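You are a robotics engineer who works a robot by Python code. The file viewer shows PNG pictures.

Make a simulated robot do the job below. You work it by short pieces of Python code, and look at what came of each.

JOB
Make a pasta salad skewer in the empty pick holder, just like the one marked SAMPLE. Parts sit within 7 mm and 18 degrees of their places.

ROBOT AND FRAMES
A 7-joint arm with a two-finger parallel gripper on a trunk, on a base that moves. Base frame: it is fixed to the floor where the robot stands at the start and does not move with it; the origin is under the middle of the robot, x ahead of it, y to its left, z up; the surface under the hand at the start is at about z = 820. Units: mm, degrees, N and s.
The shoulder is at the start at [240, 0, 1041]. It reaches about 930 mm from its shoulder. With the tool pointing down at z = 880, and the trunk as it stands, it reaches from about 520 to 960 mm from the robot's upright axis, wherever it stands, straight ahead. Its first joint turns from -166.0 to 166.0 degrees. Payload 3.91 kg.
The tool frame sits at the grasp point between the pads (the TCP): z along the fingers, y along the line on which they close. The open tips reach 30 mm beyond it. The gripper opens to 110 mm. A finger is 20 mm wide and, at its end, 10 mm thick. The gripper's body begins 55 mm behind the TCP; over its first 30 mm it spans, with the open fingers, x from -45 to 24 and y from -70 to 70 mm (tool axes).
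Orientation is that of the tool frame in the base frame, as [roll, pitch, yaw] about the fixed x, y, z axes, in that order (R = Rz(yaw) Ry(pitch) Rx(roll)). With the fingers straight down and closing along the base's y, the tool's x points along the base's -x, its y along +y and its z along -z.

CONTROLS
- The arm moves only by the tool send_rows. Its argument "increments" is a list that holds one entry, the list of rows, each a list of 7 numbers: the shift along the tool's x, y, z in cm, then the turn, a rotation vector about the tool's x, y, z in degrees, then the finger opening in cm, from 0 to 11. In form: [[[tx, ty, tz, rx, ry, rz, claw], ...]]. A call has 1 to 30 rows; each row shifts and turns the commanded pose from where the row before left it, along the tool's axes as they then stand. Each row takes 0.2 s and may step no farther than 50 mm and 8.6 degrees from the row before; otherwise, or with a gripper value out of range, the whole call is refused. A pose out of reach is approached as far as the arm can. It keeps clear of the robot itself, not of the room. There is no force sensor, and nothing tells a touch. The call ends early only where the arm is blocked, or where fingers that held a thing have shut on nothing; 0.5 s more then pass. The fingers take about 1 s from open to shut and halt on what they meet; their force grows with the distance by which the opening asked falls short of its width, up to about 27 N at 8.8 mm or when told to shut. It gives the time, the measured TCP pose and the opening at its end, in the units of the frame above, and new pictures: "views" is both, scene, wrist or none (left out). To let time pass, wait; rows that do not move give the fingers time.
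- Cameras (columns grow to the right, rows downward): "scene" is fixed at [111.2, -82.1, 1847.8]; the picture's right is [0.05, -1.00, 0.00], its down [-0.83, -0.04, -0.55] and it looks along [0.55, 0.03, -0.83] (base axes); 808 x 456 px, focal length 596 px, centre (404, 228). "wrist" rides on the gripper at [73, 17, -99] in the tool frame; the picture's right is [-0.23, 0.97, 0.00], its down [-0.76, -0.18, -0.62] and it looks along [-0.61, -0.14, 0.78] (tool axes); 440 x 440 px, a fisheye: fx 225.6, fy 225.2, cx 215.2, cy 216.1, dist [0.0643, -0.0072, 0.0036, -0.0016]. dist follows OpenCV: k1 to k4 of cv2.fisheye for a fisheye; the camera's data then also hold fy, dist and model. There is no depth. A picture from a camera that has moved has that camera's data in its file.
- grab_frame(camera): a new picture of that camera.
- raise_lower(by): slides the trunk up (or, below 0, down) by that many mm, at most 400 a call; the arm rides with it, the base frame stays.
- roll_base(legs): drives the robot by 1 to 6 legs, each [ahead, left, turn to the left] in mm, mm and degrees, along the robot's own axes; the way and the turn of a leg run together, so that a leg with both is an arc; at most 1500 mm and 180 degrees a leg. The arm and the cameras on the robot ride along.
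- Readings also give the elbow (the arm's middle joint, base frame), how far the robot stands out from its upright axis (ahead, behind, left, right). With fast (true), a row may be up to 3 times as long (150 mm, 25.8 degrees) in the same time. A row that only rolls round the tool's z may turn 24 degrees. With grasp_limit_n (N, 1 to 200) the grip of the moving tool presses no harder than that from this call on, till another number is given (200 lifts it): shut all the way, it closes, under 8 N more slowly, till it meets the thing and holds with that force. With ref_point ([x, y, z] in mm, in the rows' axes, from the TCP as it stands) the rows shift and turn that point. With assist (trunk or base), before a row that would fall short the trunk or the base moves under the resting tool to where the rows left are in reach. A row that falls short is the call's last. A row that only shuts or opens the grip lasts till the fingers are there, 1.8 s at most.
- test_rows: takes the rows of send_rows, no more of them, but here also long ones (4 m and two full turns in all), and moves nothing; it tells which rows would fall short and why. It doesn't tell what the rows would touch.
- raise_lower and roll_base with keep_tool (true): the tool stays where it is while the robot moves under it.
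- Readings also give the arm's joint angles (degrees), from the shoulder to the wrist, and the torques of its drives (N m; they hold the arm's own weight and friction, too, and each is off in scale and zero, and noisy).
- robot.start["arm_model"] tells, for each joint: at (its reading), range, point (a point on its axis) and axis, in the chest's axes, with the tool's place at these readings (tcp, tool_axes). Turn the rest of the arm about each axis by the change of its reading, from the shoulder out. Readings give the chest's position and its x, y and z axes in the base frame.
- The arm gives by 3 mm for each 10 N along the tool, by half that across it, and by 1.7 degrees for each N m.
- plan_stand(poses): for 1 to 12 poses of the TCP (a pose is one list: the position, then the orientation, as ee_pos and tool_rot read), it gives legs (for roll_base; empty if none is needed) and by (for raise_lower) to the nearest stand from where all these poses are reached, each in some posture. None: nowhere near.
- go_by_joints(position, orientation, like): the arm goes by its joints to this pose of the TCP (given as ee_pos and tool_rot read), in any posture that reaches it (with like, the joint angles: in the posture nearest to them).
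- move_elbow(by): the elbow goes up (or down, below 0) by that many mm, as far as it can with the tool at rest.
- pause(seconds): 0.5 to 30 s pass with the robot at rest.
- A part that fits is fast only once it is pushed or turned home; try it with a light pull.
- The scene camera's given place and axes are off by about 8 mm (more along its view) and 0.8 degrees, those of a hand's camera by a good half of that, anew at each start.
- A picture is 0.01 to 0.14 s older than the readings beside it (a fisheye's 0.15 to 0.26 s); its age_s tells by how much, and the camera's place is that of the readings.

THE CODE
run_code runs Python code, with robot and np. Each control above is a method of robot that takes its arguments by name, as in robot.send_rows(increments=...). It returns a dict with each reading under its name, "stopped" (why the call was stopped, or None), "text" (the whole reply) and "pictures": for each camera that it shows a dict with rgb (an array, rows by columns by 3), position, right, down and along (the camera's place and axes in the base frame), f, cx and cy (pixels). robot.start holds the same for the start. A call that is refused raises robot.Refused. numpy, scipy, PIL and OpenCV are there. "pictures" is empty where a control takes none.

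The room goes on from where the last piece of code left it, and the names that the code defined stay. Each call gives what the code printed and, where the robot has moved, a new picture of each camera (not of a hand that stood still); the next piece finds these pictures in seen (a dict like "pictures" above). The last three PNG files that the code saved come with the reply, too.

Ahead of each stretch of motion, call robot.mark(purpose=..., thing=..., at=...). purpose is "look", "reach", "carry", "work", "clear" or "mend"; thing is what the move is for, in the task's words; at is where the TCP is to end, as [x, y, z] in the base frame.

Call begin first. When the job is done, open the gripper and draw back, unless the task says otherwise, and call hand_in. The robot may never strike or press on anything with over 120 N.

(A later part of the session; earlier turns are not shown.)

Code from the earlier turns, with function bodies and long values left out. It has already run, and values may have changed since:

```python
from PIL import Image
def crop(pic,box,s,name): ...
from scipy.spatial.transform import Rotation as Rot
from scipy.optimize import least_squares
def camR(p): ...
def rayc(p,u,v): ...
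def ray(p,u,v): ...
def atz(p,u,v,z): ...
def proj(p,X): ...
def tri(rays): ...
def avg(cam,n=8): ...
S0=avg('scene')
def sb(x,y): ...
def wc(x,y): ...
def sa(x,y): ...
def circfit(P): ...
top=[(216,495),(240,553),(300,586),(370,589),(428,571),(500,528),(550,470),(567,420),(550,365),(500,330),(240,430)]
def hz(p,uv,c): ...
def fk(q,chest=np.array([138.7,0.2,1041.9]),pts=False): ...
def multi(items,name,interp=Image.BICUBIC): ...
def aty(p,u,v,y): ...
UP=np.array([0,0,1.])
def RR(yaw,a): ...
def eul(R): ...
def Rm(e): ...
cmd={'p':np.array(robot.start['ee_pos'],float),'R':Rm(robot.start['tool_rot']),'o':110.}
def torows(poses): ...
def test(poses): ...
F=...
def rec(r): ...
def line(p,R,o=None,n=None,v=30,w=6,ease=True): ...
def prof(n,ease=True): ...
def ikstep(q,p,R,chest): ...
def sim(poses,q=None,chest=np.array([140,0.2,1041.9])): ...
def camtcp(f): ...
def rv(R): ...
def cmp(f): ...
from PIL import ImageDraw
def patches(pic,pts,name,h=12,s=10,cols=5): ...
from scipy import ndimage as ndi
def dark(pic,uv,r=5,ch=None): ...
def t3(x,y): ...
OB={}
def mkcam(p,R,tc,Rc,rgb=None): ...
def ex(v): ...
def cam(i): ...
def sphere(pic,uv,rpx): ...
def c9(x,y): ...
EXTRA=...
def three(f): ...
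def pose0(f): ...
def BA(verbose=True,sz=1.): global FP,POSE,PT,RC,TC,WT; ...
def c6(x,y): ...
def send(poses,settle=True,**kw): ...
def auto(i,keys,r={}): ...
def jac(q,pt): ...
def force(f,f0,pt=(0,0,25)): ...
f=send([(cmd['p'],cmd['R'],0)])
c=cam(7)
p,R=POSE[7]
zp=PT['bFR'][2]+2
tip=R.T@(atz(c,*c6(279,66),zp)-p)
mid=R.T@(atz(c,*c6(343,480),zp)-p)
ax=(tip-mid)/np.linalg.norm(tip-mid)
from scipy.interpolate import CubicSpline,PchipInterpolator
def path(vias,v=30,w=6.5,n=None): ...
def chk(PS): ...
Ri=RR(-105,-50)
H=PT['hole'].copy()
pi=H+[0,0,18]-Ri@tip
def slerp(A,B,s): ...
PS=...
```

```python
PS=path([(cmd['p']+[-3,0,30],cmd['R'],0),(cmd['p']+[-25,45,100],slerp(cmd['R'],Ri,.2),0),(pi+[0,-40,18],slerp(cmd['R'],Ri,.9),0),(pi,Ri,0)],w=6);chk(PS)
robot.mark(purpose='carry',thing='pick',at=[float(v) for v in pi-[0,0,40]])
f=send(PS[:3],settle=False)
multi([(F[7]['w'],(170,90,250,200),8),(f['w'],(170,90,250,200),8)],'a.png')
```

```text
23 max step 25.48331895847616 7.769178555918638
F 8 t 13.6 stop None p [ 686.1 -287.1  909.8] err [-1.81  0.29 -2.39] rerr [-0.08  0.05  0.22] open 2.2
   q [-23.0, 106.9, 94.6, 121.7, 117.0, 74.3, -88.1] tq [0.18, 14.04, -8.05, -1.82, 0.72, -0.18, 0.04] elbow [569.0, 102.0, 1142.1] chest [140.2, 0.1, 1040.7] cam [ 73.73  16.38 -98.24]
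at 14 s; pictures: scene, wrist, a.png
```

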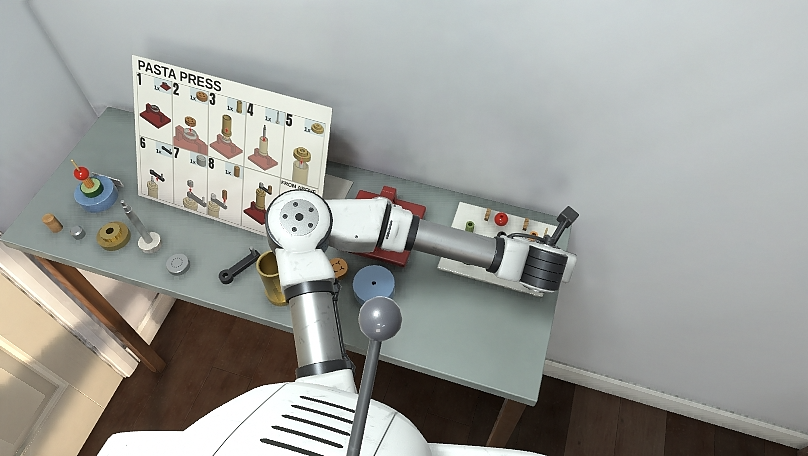

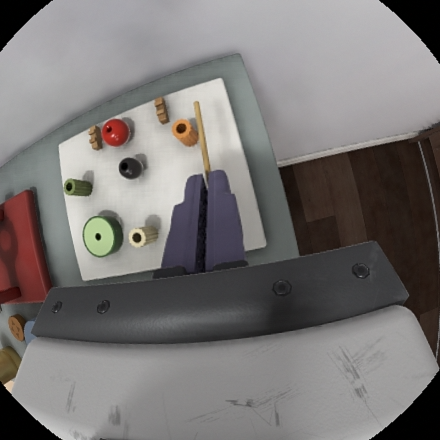

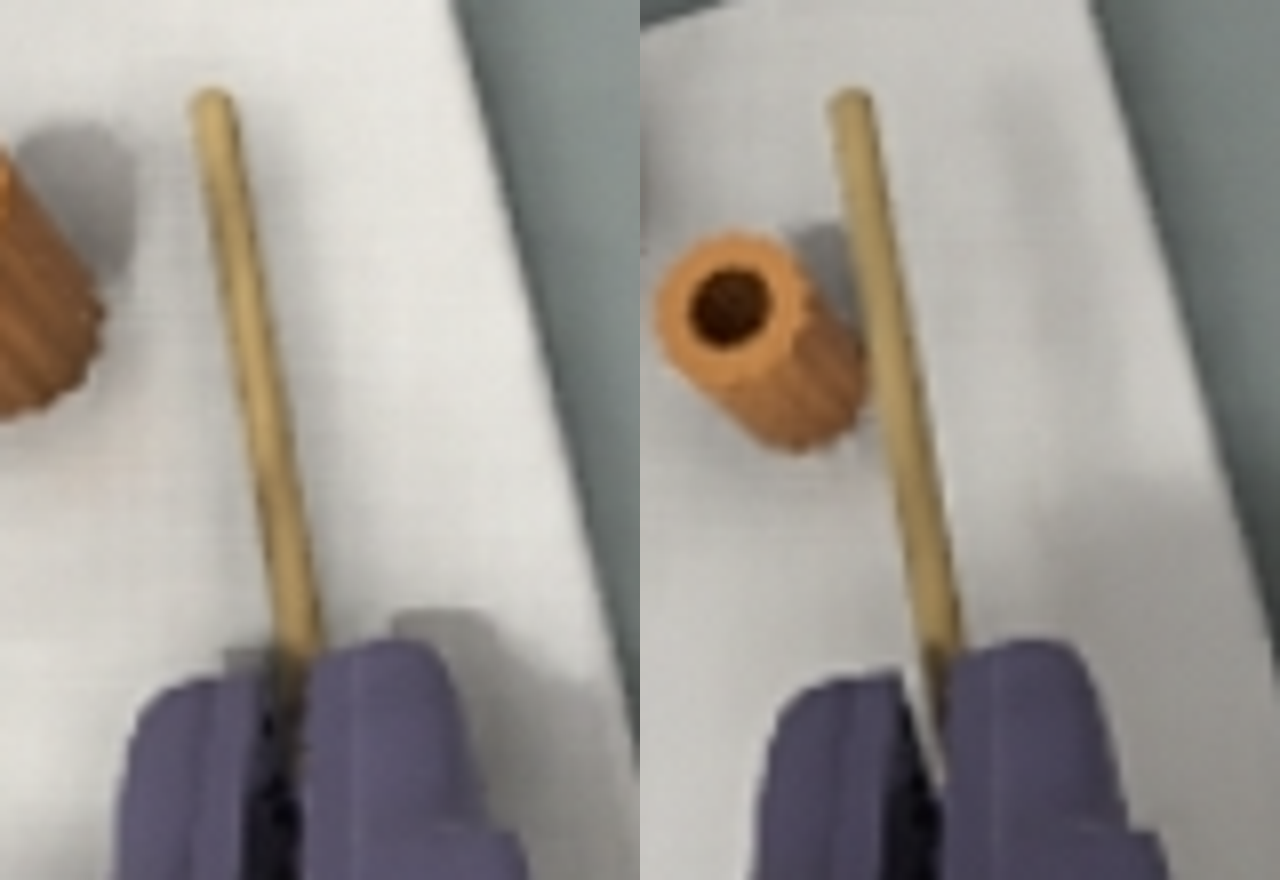

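```python
f=send(PS[3:18]);cmp(f)
f=send(PS[18:]);cmp(f)
crop(F[-2]['w'],(0,0,440,440),2.5,'a.png');crop(f['w'],(120,30,280,200),7,'b.png');crop(f['s'],(310,200,450,320),7,'c.png')
for i in(-2,-1):print(proj(cam(i),PT['hole']))
```

```text
F 9 t 17.5 stop None p [639.  -85.5 965.2] err [-0.94  0.22 -1.32] rerr [ 0.34 -0.21  0.08] open 2.2
   q [-32.7, 116.1, 91.1, 118.9, 81.4, 110.1, 3.2] tq [-0.15, 13.58, -7.37, -2.32, 0.17, 0.41, 0.09] elbow [531.8, 148.5, 1198.9] chest [140.0, -0.2, 1042.6] cam [ 74.89  18.09 -99.36]
ee [-0.94  0.22 -1.32] [ 0.34 -0.21  0.08] cam [-1.64 -1.64 -2.46] [ 0.27 -0.22 -0.  ] fk [-1.14 -0.72 -2.19] [ 0.24 -0.15  0.09]
F 10 t 19.5 stop None p [639.3 -13.  948.3] err [ 0.34 -1.51 -0.38] rerr [ 0.16 -0.18 -0.05] open 2.2
   q [-36.9, 118.2, 99.2, 124.9, 90.0, 113.8, 23.3] tq [-0.3, 14.16, -6.39, -2.17, 0.24, 0.6, 0.08] elbow [517.9, 163.7, 1208.1] chest [140.0, -0.2, 1042.6] cam [ 73.11  18.14 -98.29]
ee [ 0.34 -1.51 -0.38] [ 0.16 -0.18 -0.05] cam [-0.63 -0.76 -0.98] [ 0.13 -0.17 -0.06] fk [ 0.05 -0.6  -1.92] [ 0.12 -0.23  0.07]
[228.99 140.64]
[193.22  82.44]
at 20 s; pictures: scene, wrist, a.png, b.png, c.png
```

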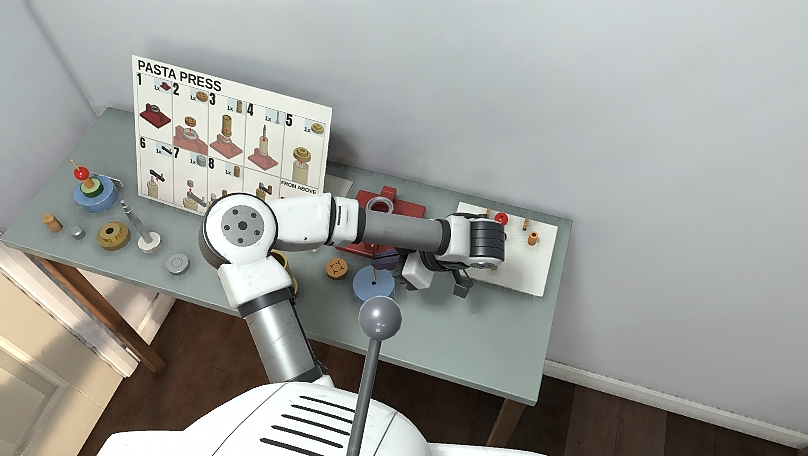

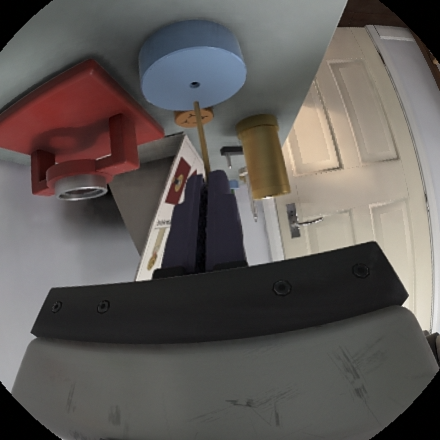

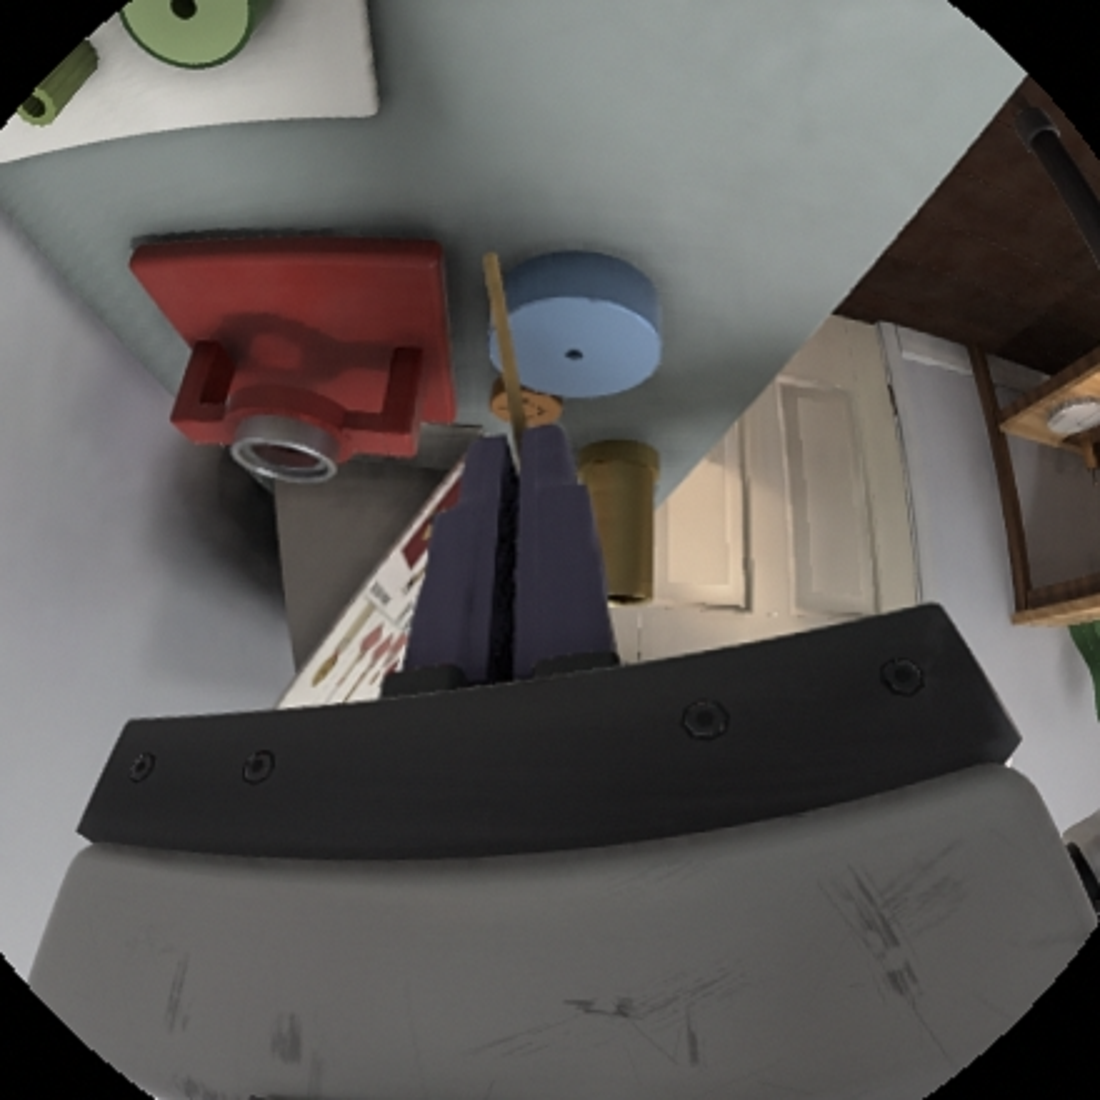

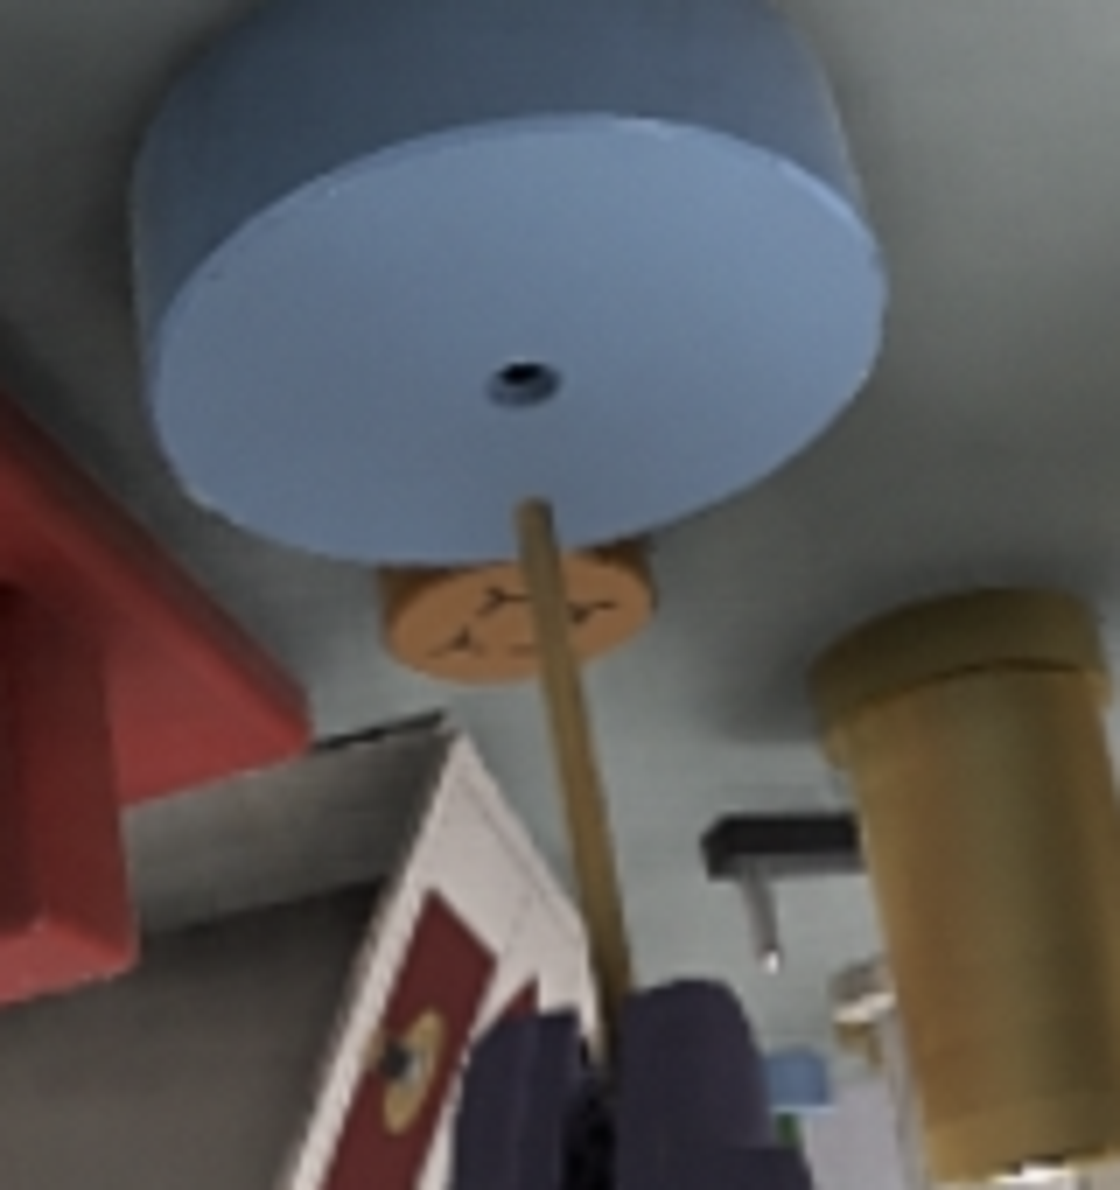

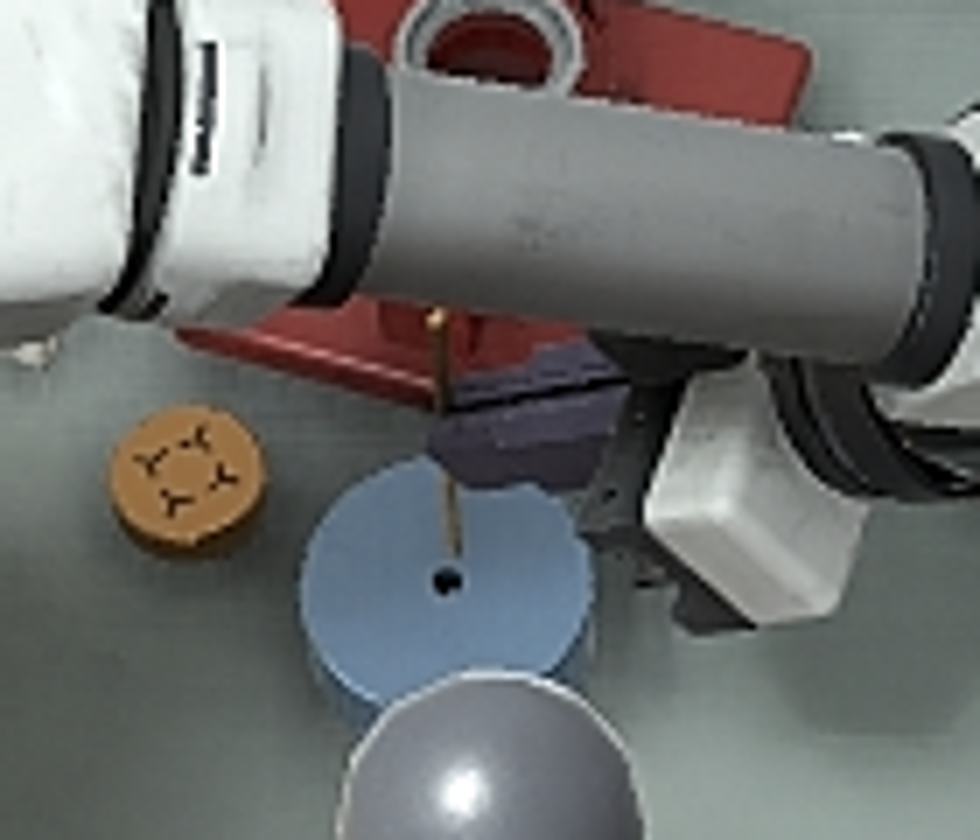

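```python
def b7(x,y):return (120+(x+.5)/7-.5,30+(y+.5)/7-.5)
def s7(x,y):return (310+(x+.5)/7-.5,200+(y+.5)/7-.5)
OB[9]=dict(hole=dark(F[9]['w'],(229.3,141.5),7)+[0,.25]);OB[10]=dict(hole=b7(523,385))
OB[9].update(grn=dark(F[9]['w'],(13.5,41.8),6))
print(OB[9],OB[10]);BA()
SO=dict(hole=dark(S0,(373.4,282.6),4),cuc=dark(S0,sb(311,434),3.5),org=dark(S0,sb(760,312),3.5),yel=dark(S0,sb(488,486),3.5),grn=dark(S0,sb(315,239),3.5),tomc=sb(532,204),bFL=sb(243,84),bFR=sb(929,258),bNR=sb(819,745),tFR=sb(1033,213))
def scam(x,rgb=None):
    c=dict(S0);M=ex(x[3:])@camR(S0);c.update(position=S0['position']+x[:3],right=M[:,0],down=M[:,1],along=M[:,2],rgb=rgb);return c
def fitS():
    global XS
    s=least_squares(lambda x:np.r_[x[:3]/8,x[3:]/.8,np.concatenate([(proj(scam(x),PT[k])-SO[k])/(.05 if k=='hole' else .35) for k in SO])],np.zeros(6));XS=s.x;print(XS,s.fun[6:])
fitS()
def rodline(pic,a,b,hw,n=20,fn=lambda g:g[...,0]-g[...,2]):
    g=fn(pic['rgb'].astype(float));a=np.array(a,float);b=np.array(b,float);t=(b-a)/np.linalg.norm(b-a);nn=np.array([t[1],-t[0]]);out=[]
    for s in np.linspace(0,1,n):
        q=a+(b-a)*s;xs=np.arange(-hw,hw+.01,.1);I=ndi.map_coordinates(g,[q[1]+xs*nn[1],q[0]+xs*nn[0]],order=1)
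        I=I-np.linspace(I[:5].mean(),I[-5:].mean(),len(I));wg=np.clip(I-.3*I.max(),0,.4*I.max());out.append(q+nn*(wg@xs)/wg.sum())
    return np.array(out)
def fitrod(obs,z0,z1):
    def res(x):
        a=np.r_[x[:2],z0];d=np.r_[x[2:],z1]-a;d/=np.linalg.norm(d);r=[]
        for c,U in obs:
            n=np.cross(a-c['position'],d);n/=np.linalg.norm(n);r+=[ray(c,*u)[1]@n*c['f'] for u in U]
        return np.array(r)
    s=least_squares(res,np.r_[PT['hole'][:2],PT['hole'][:2]],loss='soft_l1',f_scale=.3);print('rms',s.fun.std());return np.r_[s.x[:2],z0],np.r_[s.x[2:],z1]
cs=scam(XS,F[10]['s']['rgb']);cw=cam(10)
Us=np.r_[rodline(cs,s7(447,490),s7(454,545),3,9),rodline(cs,s7(435,318),s7(436,324),3,2,lambda g:g[...,1])]
Uw=np.r_[rodline(cw,b7(534,512),b7(539,545),6,6),rodline(cw,b7(562,700),b7(590,880),6,12)]
print(Us)
a,b=fitrod([(cs,Us),(cw,Uw)],863.5,983.5);print(a,b,PT['hole'])
p,R=POSE[10];print('pred',p+R@tip,p+R@(tip-120*ax))
print(hz(cw,b7(533,497),a[:2]),hz(cs,s7(435,318),b[:2]))
```

```text
{'hole': array([229.17, 141.56]), 'grn': array([12.99, 41.74])} {'hole': (194.28571428571428, 84.57142857142857)}
0 [ 0.07  0.01  0.19 -0.01 -0.01 -0.  ] {'hole': 0.1, 'cuc': 0.1, 'yel': 0.1, 'bNR': 0.3, 'bFL': 0.3, 'tNR': 0.5, 'tomc': 0.1}
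1 [-0.57  0.13 -0.19  0.01  0.04  0.  ] {'hole': 0.2, 'cuc': 0.1, 'yel': 0.1, 'org': 0.0, 'grn': 0.1, 'bNR': 0.2, 'bFR': 0.3, 'bFL': 0.1, 'tNR': 0.4, 'tFR': 0.6, 'pF': 0.3, 'pN': 0.2, 'tomc': 0.2}
2 [ 0.56 -0.08 -0.06 -0.   -0.03 -0.02] {'org': 0.0, 'grn': 0.1, 'bFR': 0.3, 'bFL': 0.5, 'tFR': 0.2, 'pF': 0.5, 'pN': 0.6, 'tomc': 0.2}
3 [-0.33 -0.53 -1.12 -0.02  0.07 -0.02] {'bFL': 0.4, 'bFR': 0.1, 'cuc': 0.1, 'grn': 0.1, 'org': 0.1, 'yel': 0.1, 'pF': 0.2, 'pN': 0.3, 'tFR': 0.3, 'tomc': 0.3}
5 [ 0.12 -0.1   0.18 -0.01 -0.02  0.03] {'bFL': 0.1, 'bFR': 0.1, 'cuc': 0.1, 'grn': 0.0, 'org': 0.0, 'tFR': 0.1, 'tomc': 0.2, 'hole': 0.1}
6 [ 0.03  0.1   0.49  0.02 -0.02  0.01] {'org': 0.0, 'tomc': 0.1, 'grn': 0.1, 'cuc': 0.0, 'yel': 0.1}
7 [ 0.    0.69  0.32  0.02 -0.02 -0.01] {'org': 0.1, 'tomc': 0.1, 'grn': 0.1, 'cuc': 0.1, 'yel': 0.0}
9 [ 0.04  0.04  0.05  0.   -0.    0.  ] {'hole': 0.0, 'grn': 0.0}
10 [ 0.05 -0.19 -0.23 -0.01 -0.   -0.  ] {'hole': 0.0}
fing [ 0.32  0.02  0.22 -0.26 -0.31  0.45 -0.05 -0.4   0.04 -0.44 -0.35  0.84 -0.02 -0.21  0.3   0.11 -0.17  0.4   0.12 -0.08]
cost 29.757179861253018 cam [-1.25  2.74  4.86 -0.33 -0.49  0.12 -0.55  0.79 -0.57  0.25  0.67  0.24] [0.34 0.23 0.54 0.08 0.08 0.08 0.14 0.16 0.63 0.12 0.22 0.3 ]
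bFL [ 859.   -147.    827.08] [0.79 0.63 0.92]
bFR [ 804.19 -347.98  827.04] [0.75 0.39 0.95]
bNR [ 640.45 -302.91  827.  ] [0.68 0.71 1.02]
cuc [ 725.55 -165.06  843.05] [0.34 0.38 0.64]
grn [ 782.57 -165.34  855.79] [0.46 0.37 0.66]
hole [645.35  17.33 848.3 ] [0.33 0.56 0.6 ]
org [ 763.26 -290.71  855.95] [0.49 0.25 0.68]
pF [ 793.45 -339.81  829.08] [0.76 0.42 0.99]
pN [ 677.94 -305.83  829.13] [0.47 0.41 1.02]
tFR [ 825.1  -381.08  821.22] [1.04 0.56 1.24]
tNR [ 442.41 -278.77  821.27] [0.8  0.95 1.28]
tomc [ 808.21 -230.23  840.21] [0.55 0.32 0.73]
yel [ 702.59 -212.2   855.95] [0.34 0.33 0.65]
[-4.74  0.98 -2.81  0.78 -0.28 -0.11] [ 0.09 -0.06  0.2  -0.09 -0.09 -0.01 -0.15 -0.48 -0.28  0.32 -0.26  0.62 -0.09 -0.42  0.43 -0.93 -0.06  1.72 -0.4  -0.36]
[[373.63 269.55]
 [373.7  270.54]
 [373.8  271.52]
 [373.9  272.51]
 [374.01 273.49]
 [374.12 274.47]
 [374.2  275.46]
 [374.26 276.45]
 [374.32 277.44]
 [371.72 245.  ]
 [371.67 245.89]]
rms 0.05062537453029328
[645.97  14.62 863.5 ] [645.83  12.84 983.5 ] [645.35  17.33 848.3 ]
pred [645.9   16.51 863.26] [648.55  15.1  983.23]
[645.51  14.82 863.97] [645.85  12.75 981.79]
at 20 s; pictures: none, as the robot has not moved
```

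```python
def align(d):
    d=d/np.linalg.norm(d);return Rot.from_rotvec(np.cross(d,UP)).as_matrix()
dR=align(b-a);H=PT['hole'].copy();pn=H+[0,-.3,4]+dR@(p-a)
f=send(line(cmd['p']+pn-p,dR@cmd['R'],n=3));cmp(f)
multi([(f['w'],(160,50,240,190),8),(f['s'],(350,235,400,300),14)],'a.png')
print(proj(cam(-1),H))
```

```text
F 11 t 20.9 stop None p [638.6 -10.5 936.4] err [ 0.16 -2.67 -1.48] rerr [ 0.29  0.15 -0.13] open 2.2
   q [-37.2, 117.3, 100.0, 125.2, 90.8, 112.8, 23.2] tq [-0.29, 14.18, -6.5, -1.73, 0.24, 0.59, 0.1] elbow [518.8, 169.5, 1202.0] chest [140.0, -0.2, 1042.6] cam [ 72.17  15.81 -97.39]
ee [ 0.16 -2.67 -1.48] [ 0.29  0.15 -0.13] cam [ 1.88 -1.34 -2.08] [ 0.18  0.11 -0.18] fk [ 0.67 -2.12 -1.33] [ 0.21  0.16 -0.07]
[194.95  96.  ]
at 21 s; pictures: scene, wrist, a.png
```

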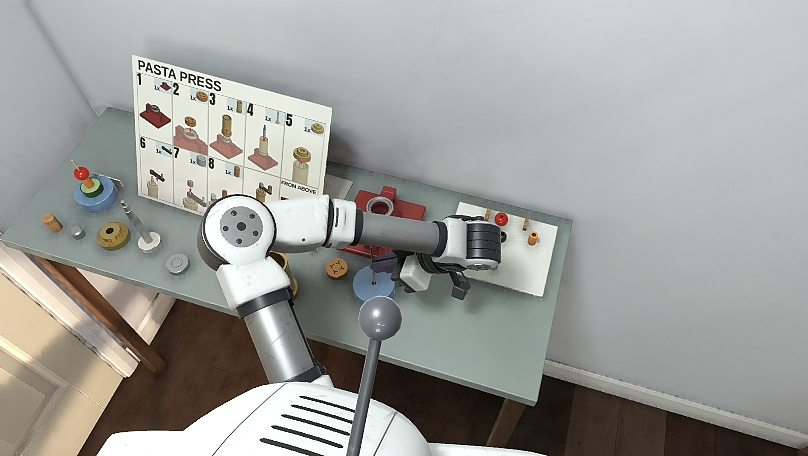

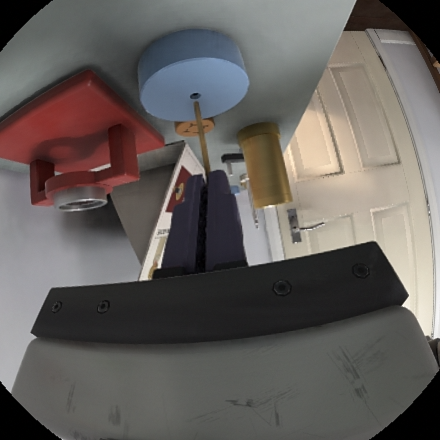

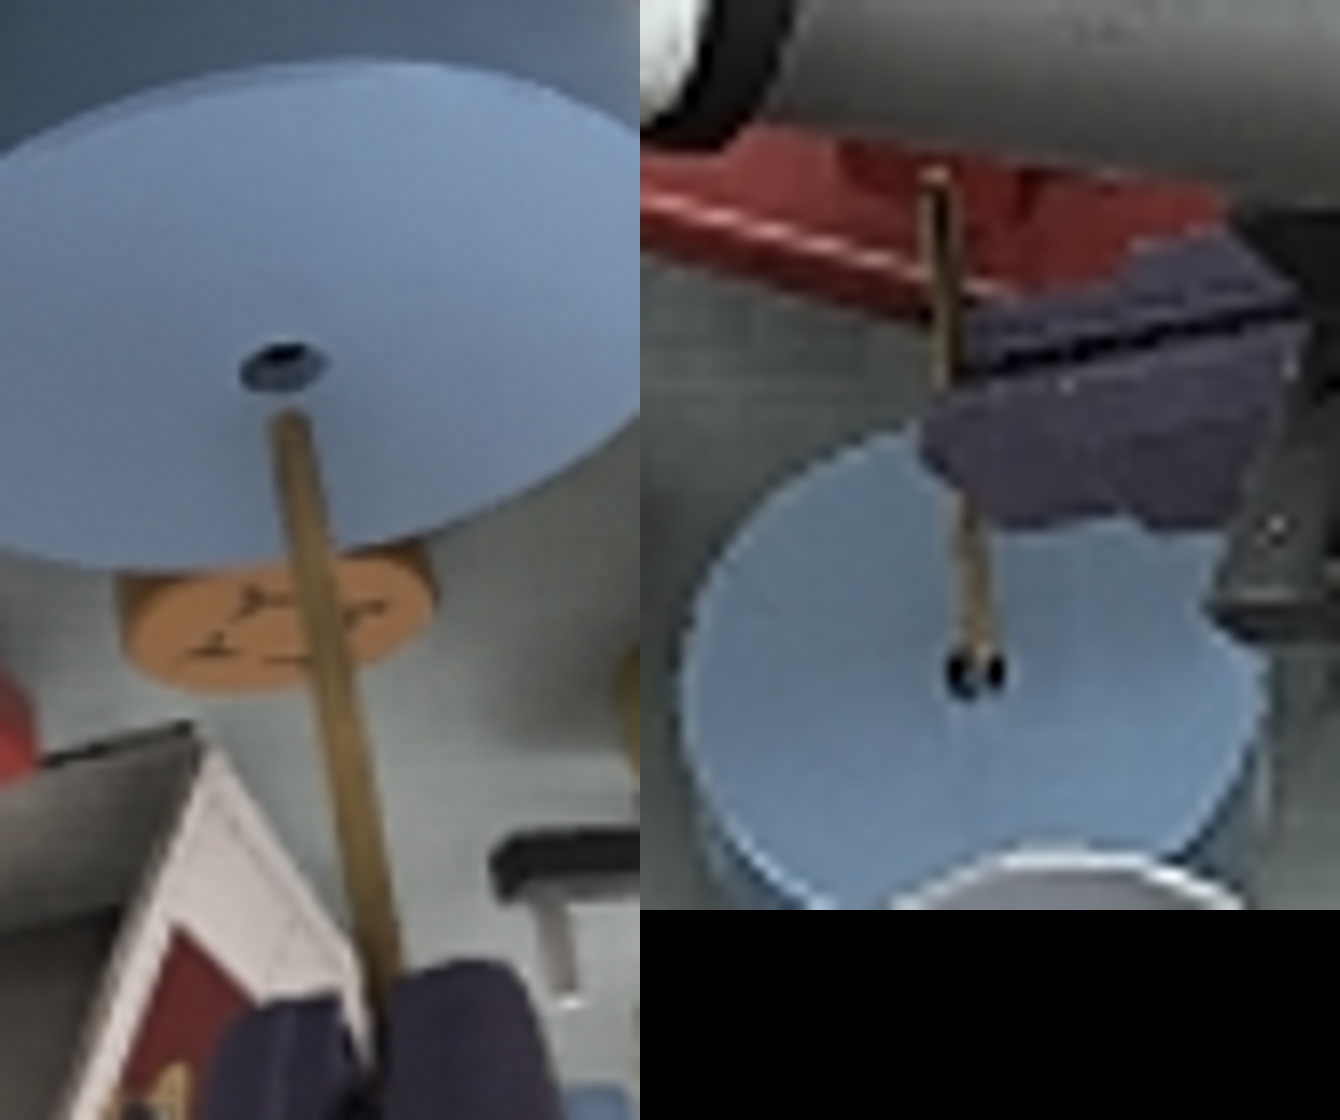

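```python
def fixcam(c,X,uv):
    o,d=ray(c,*uv);v=X-o;c=dict(c);c['position']=o+v-d*(v@d);return c
hu=(160+284.5/8-.5,50+368.5/8-.5);OB[11]=dict(hole=hu)
cw=fixcam(cam(11),H,hu);cs=scam(XS,F[11]['s']['rgb'])
Us=np.r_[rodline(cs,(373.2,273.5),(373.6,279.5),3,7),rodline(cs,(370.6,247),(370.6,247.5),3,2,lambda g:g[...,1])]
a,b=fitrod([(cs,Us),(cw,Uw)],852,972);print(a,b,H,hz(cw,b7(533,497),a[:2]))
```

```text
rms 0.04867257671504552
[645.65  16.22 852.  ] [645.94  15.08 972.  ] [645.35  17.33 848.3 ] [645.19  16.41 853.24]
at 21 s; pictures: none, as the robot has not moved
```

```python
p0=cmd['p'].copy();R0=cmd['R'].copy()
robot.mark(purpose='work',thing='pick',at=[float(v) for v in p0+[0,1,-28]])
f=send([(p0+d,R0,0) for d in([-.3,1.2,-1.5],[-.3,1.3,-4],[-.3,1.3,-7],[-.3,1.3,-11],[-.3,1.3,-14])]);cmp(f);force(f,F[11],tip)
multi([(f['w'],(160,50,240,190),8),(f['s'],(350,235,400,300),14)],'a.png')
print(proj(cam(-1),H))
```

```text
F 12 t 22.7 stop None p [638.   -6.7 922.3] err [-0.14 -0.17 -1.58] rerr [ 0.2   0.18 -0.13] open 2.4
   q [-36.9, 116.2, 101.8, 125.7, 92.1, 112.1, 22.1] tq [-0.34, 14.26, -6.49, -1.85, 0.23, 0.63, 0.09] elbow [523.3, 167.3, 1194.5] chest [140.0, -0.2, 1042.6] cam [  74.5    17.44 -100.08]
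ee [-0.14 -0.17 -1.58] [ 0.2   0.18 -0.13] cam [-0.86 -1.87 -2.09] [ 0.14  0.13 -0.21] fk [-0.22 -0.71 -1.57] [ 0.23  0.22 -0.  ]
ext force [-0.05 -0.11 -0.12] res [-0.01  0.02  0.   -0.09 -0.03 -0.   -0.01]
[194.93 111.95]
at 23 s; pictures: scene, wrist, a.png
```

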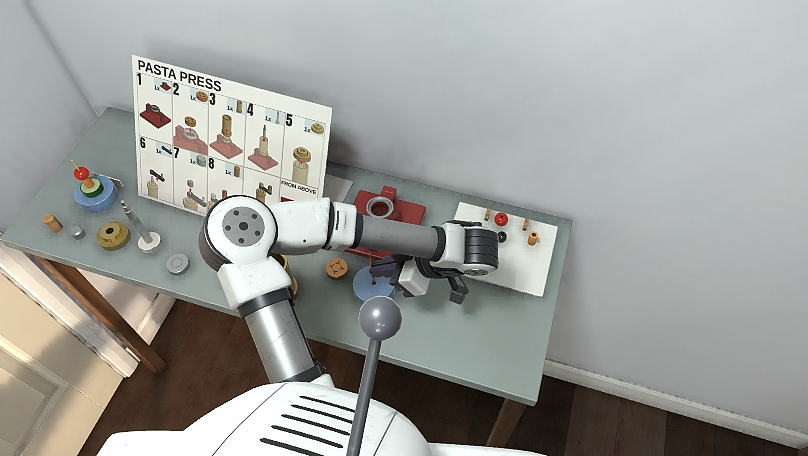

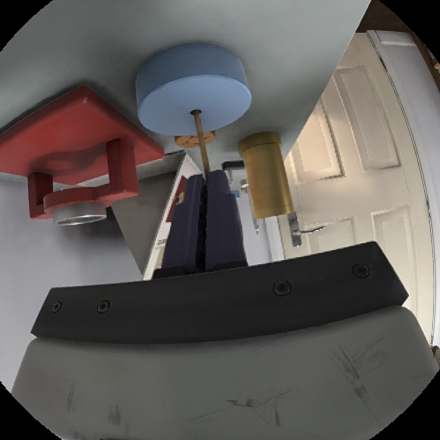

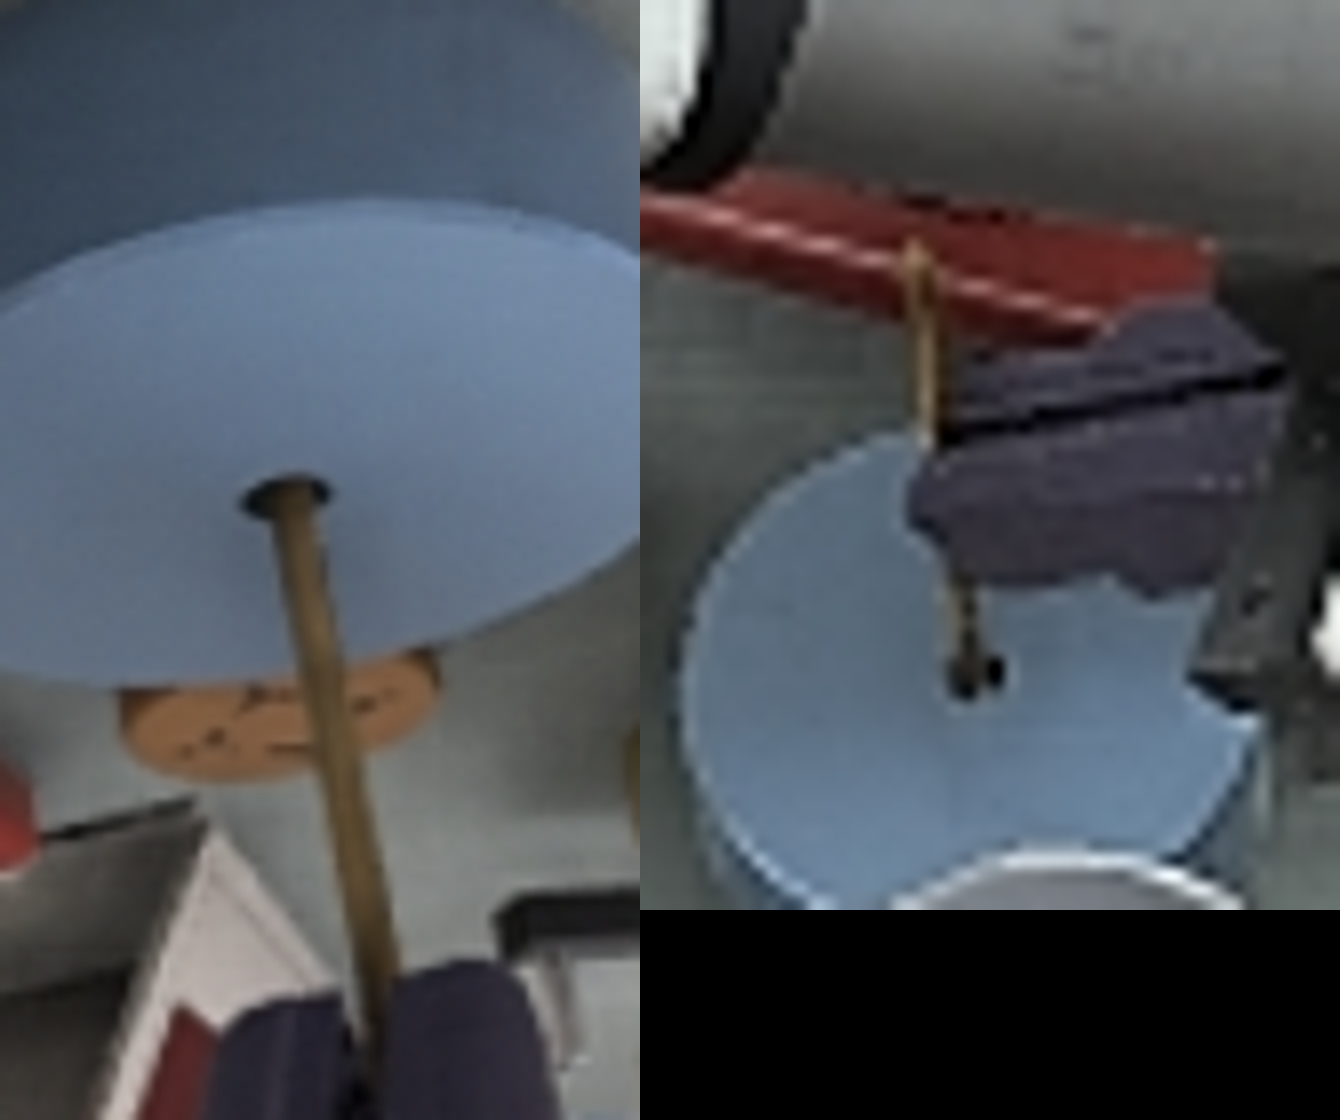

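```python
f=send(line(cmd['p']+[.2,-.8,-14],R0,n=5));cmp(f);force(f,F[12],tip)
multi([(f['w'],(160,50,240,190),8),(f['s'],(350,235,400,300),14)],'a.png')
print(proj(cam(-1),H))
```

```text
F 13 t 24.6 stop None p [637.3  -8.9 910.2] err [-1.04 -1.57  0.32] rerr [ 0.45 -0.03 -0.08] open 2.4
   q [-35.9, 115.0, 103.6, 125.7, 93.3, 111.6, 20.8] tq [-0.19, 13.39, -6.3, -1.14, 0.12, -0.23, 0.03] elbow [526.2, 165.5, 1186.5] chest [139.8, -0.2, 1042.7] cam [ 74.26  17.54 -97.63]
ee [-1.04 -1.57  0.32] [ 0.45 -0.03 -0.08] cam [-1.37 -1.27 -1.6 ] [ 0.42 -0.03 -0.14] fk [-0.5  -1.41 -1.22] [ 0.22  0.12 -0.01]
ext force [0.   1.25 3.2 ] res [-0.35  0.37 -0.04  0.42  0.08 -0.03 -0.04]
[198.59 129.06]
at 25 s; pictures: scene, wrist, a.png
```

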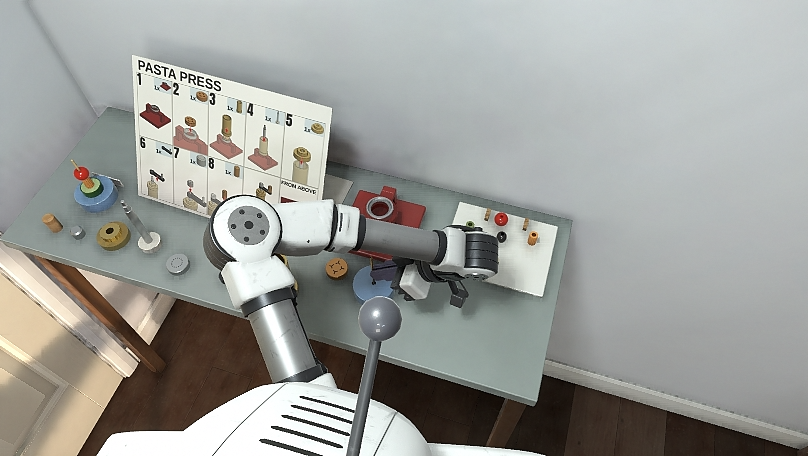

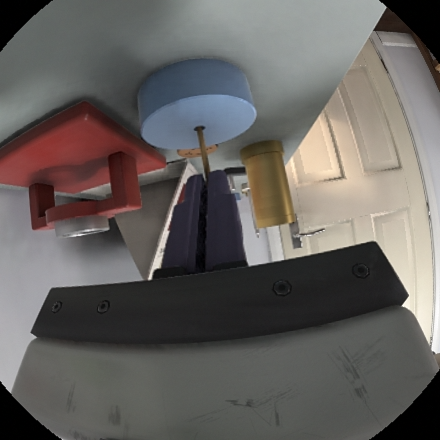

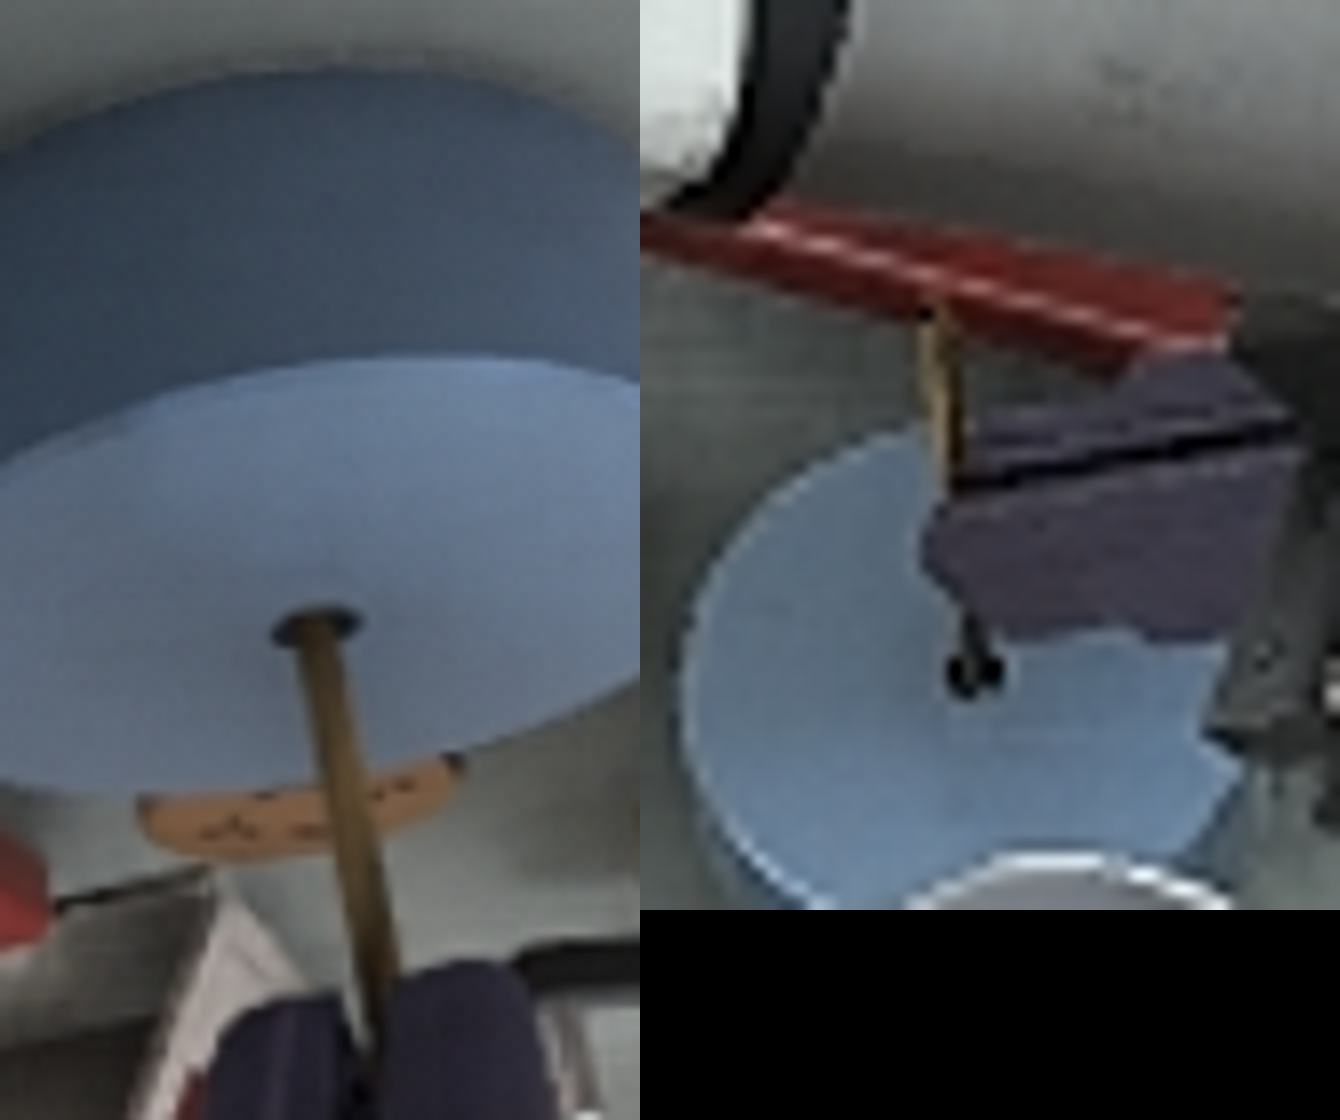

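```python
f=send(line(cmd['p']+[0,0.3,-2.5],R0,n=2));cmp(f);force(f,F[12],tip)
multi([(F[-2]['w'],(160,90,240,190),8),(f['w'],(160,90,240,190),8)],'a.png')
```

```text
F 14 t 25.7 stop None p [636.2  -8.2 909.4] err [-2.14 -1.17  2.02] rerr [ 0.5  -0.24 -0.1 ] open 2.4
   q [-35.8, 115.0, 103.8, 125.8, 93.6, 111.7, 20.5] tq [-0.47, 11.04, -4.32, -0.8, -0.39, -1.05, 0.11] elbow [527.5, 165.1, 1187.5] chest [140.5, 0.4, 1041.4] cam [ 72.71  16.29 -98.53]
ee [-2.14 -1.17  2.02] [ 0.5  -0.24 -0.1 ] cam [-1.23 -0.87  1.84] [ 0.44 -0.27 -0.14] fk [-0.33 -1.33  0.91] [ 0.45 -0.23 -0.02]
ext force [ 0.26 -0.24  9.99] res [-0.03  0.19  0.06  0.2   0.06 -0.01  0.01]
at 26 s; pictures: scene, wrist, a.png
```

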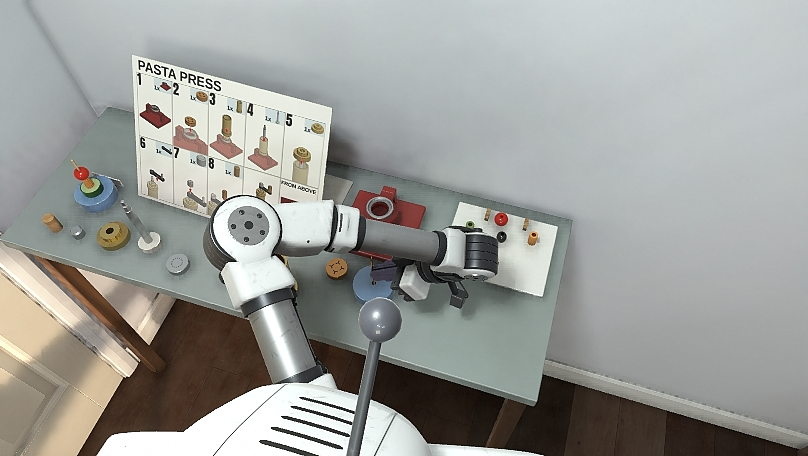

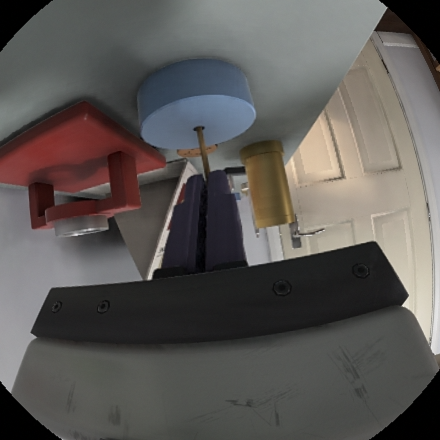

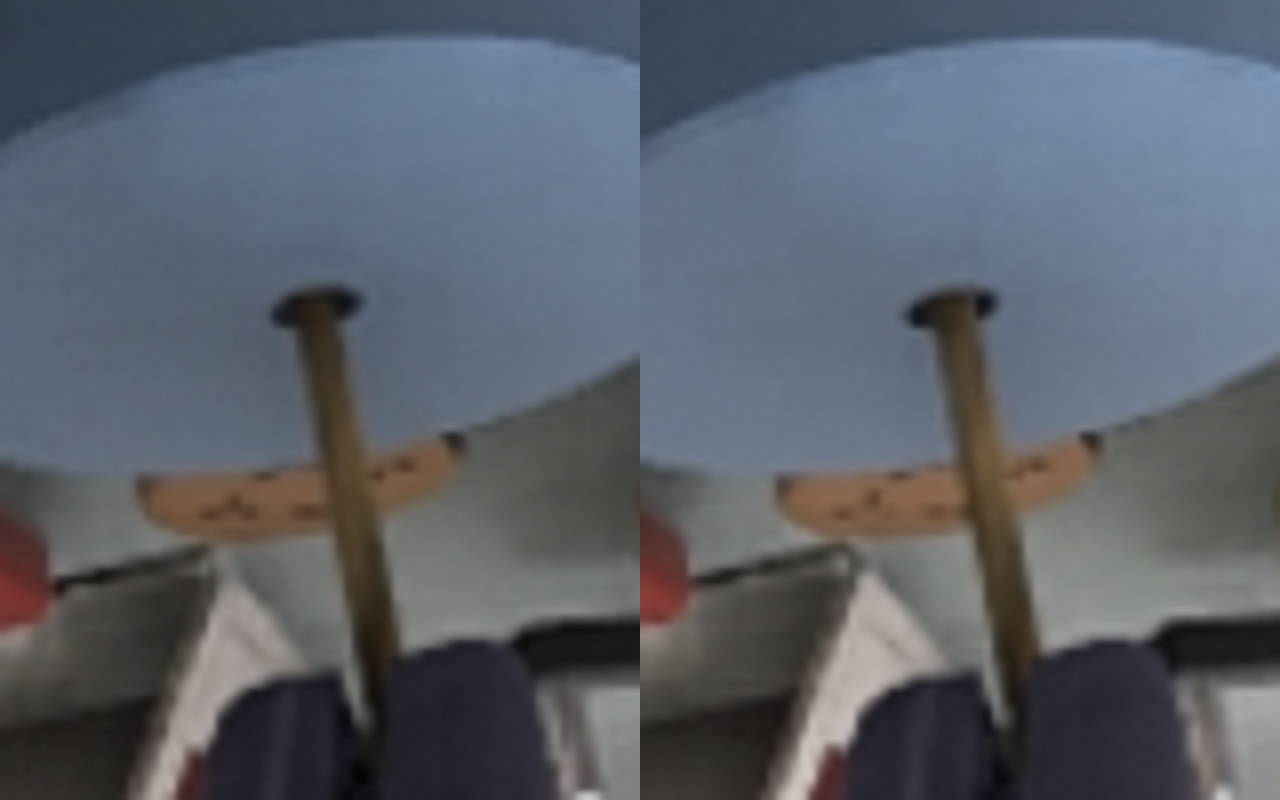

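```python
f=send(line(cmd['p']+[0,0,5.5],R0,n=2));cmp(f);force(f,F[12],tip)
multi([(F[-2]['w'],(160,90,240,190),8),(f['w'],(160,90,240,190),8)],'a.png')
```

```text
F 15 t 27.0 stop None p [637.   -8.9 910.8] err [-1.34 -1.87 -2.08] rerr [-0.03  0.1   0.02] open 2.5
   q [-36.3, 115.2, 103.2, 125.9, 93.1, 111.4, 21.0] tq [-0.07, 14.03, -6.44, -1.63, 0.2, 0.58, 0.11] elbow [524.7, 168.2, 1188.5] chest [140.9, -1.4, 1041.3] cam [ 73.65  17.34 -98.19]
ee [-1.34 -1.87 -2.08] [-0.03  0.1   0.02] cam [-1.11 -1.81 -3.  ] [ 0.    0.05 -0.23] fk [-1.07 -1.14 -2.56] [-0.09  0.16 -0.06]
ext force [0.26 0.24 0.16] res [ 0.18 -0.1   0.06  0.12  0.05  0.02  0.01]
at 27 s; pictures: scene, wrist, a.png
```

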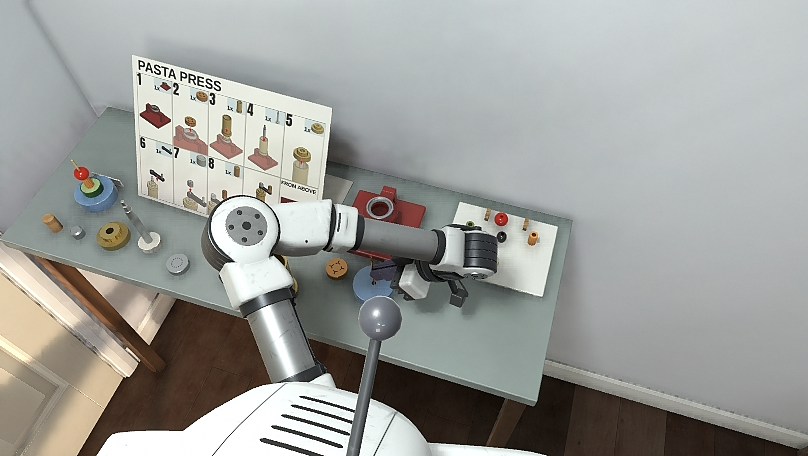

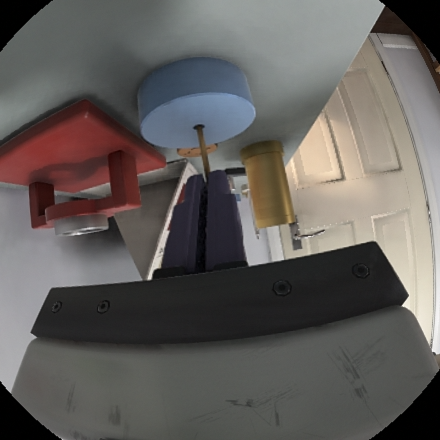

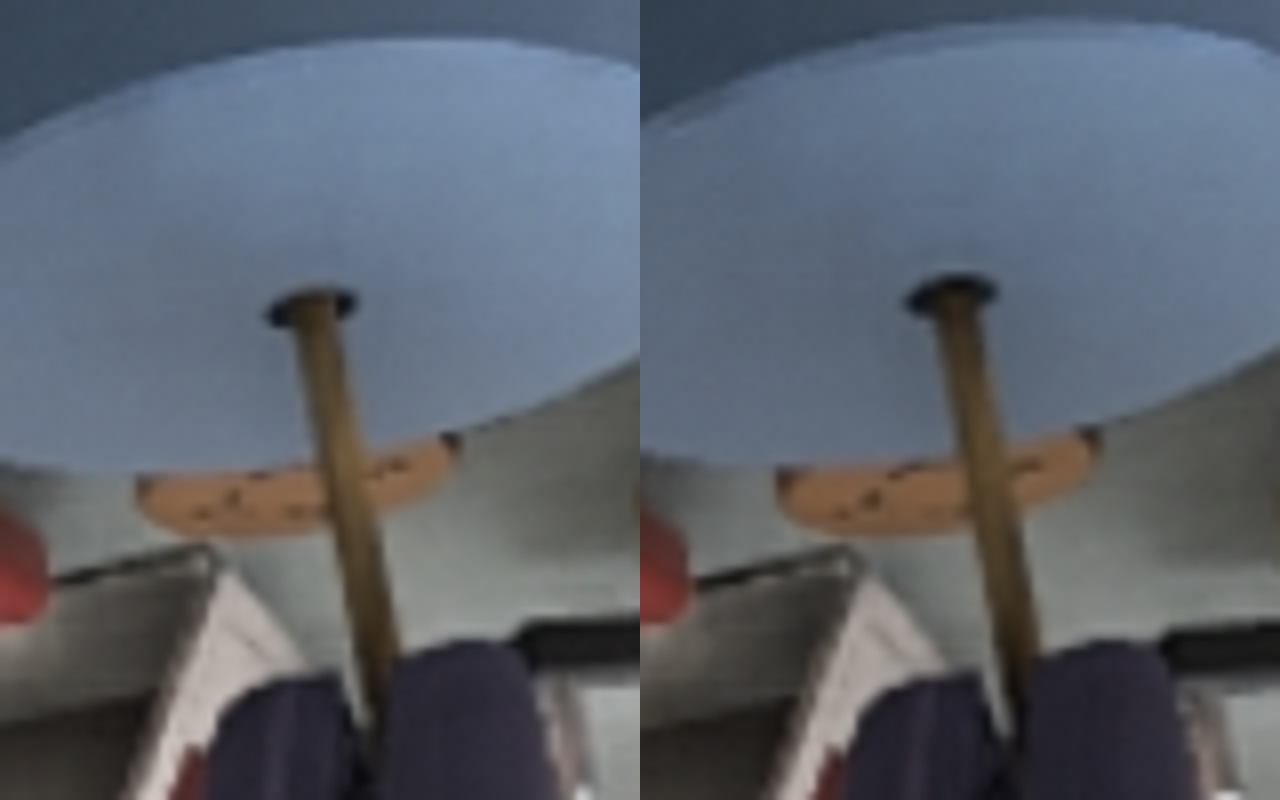

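```python
cS=scam(XS,S0['rgb'])
c0,r0=circfit([atz(cS,*sa(*q),848.3) for q in top]);print(c0,r0)
for n,q in [('cuctop',(362,408)),('tom',(283,300)),('tip',(197,183))]: print(n,hz(cS,sa(*q),c0)-[0,0,848.3])
def overlay(c,box,s,curves,name=None):
    im=Image.fromarray(c['rgb']).crop(box);im=im.resize((im.width*s,im.height*s),Image.BICUBIC);d=ImageDraw.Draw(im)
    for X in curves:
        for u in (proj(c,np.atleast_2d(X))-box[:2]+.5)*s: d.ellipse([u[0]-1,u[1]-1,u[0]+1,u[1]+1],fill=(255,0,255))
    if name: im.save(name)
    return im
def circ(c,z,r,n=48):
    t=np.linspace(0,2*np.pi,n,endpoint=False);return np.c_[c[0]+r*np.cos(t),c[1]+r*np.sin(t),np.full(n,z)]
overlay(cS,(60,150,130,220),15,[circ(c0,848.3,39),circ(c0,821,39),circ(c0,864.3,20),circ(c0,946.3,2,8),circ(c0,864.3,8.5,16),[*c0,848.3+16+29+13]],'a.png')
overlay(cam(10),(120,10,280,130),7,[circ(H,848.3,39),circ(H,821,39),circ(H,848.3,4,12)],'b.png')
```

```text
[842.52 629.72] 39.67376289370294
cuctop [842.86 629.36  16.72]
tom [842.88 629.34  56.5 ]
tip [842.84 629.38  97.33]
at 27 s; pictures: a.png, b.png
```

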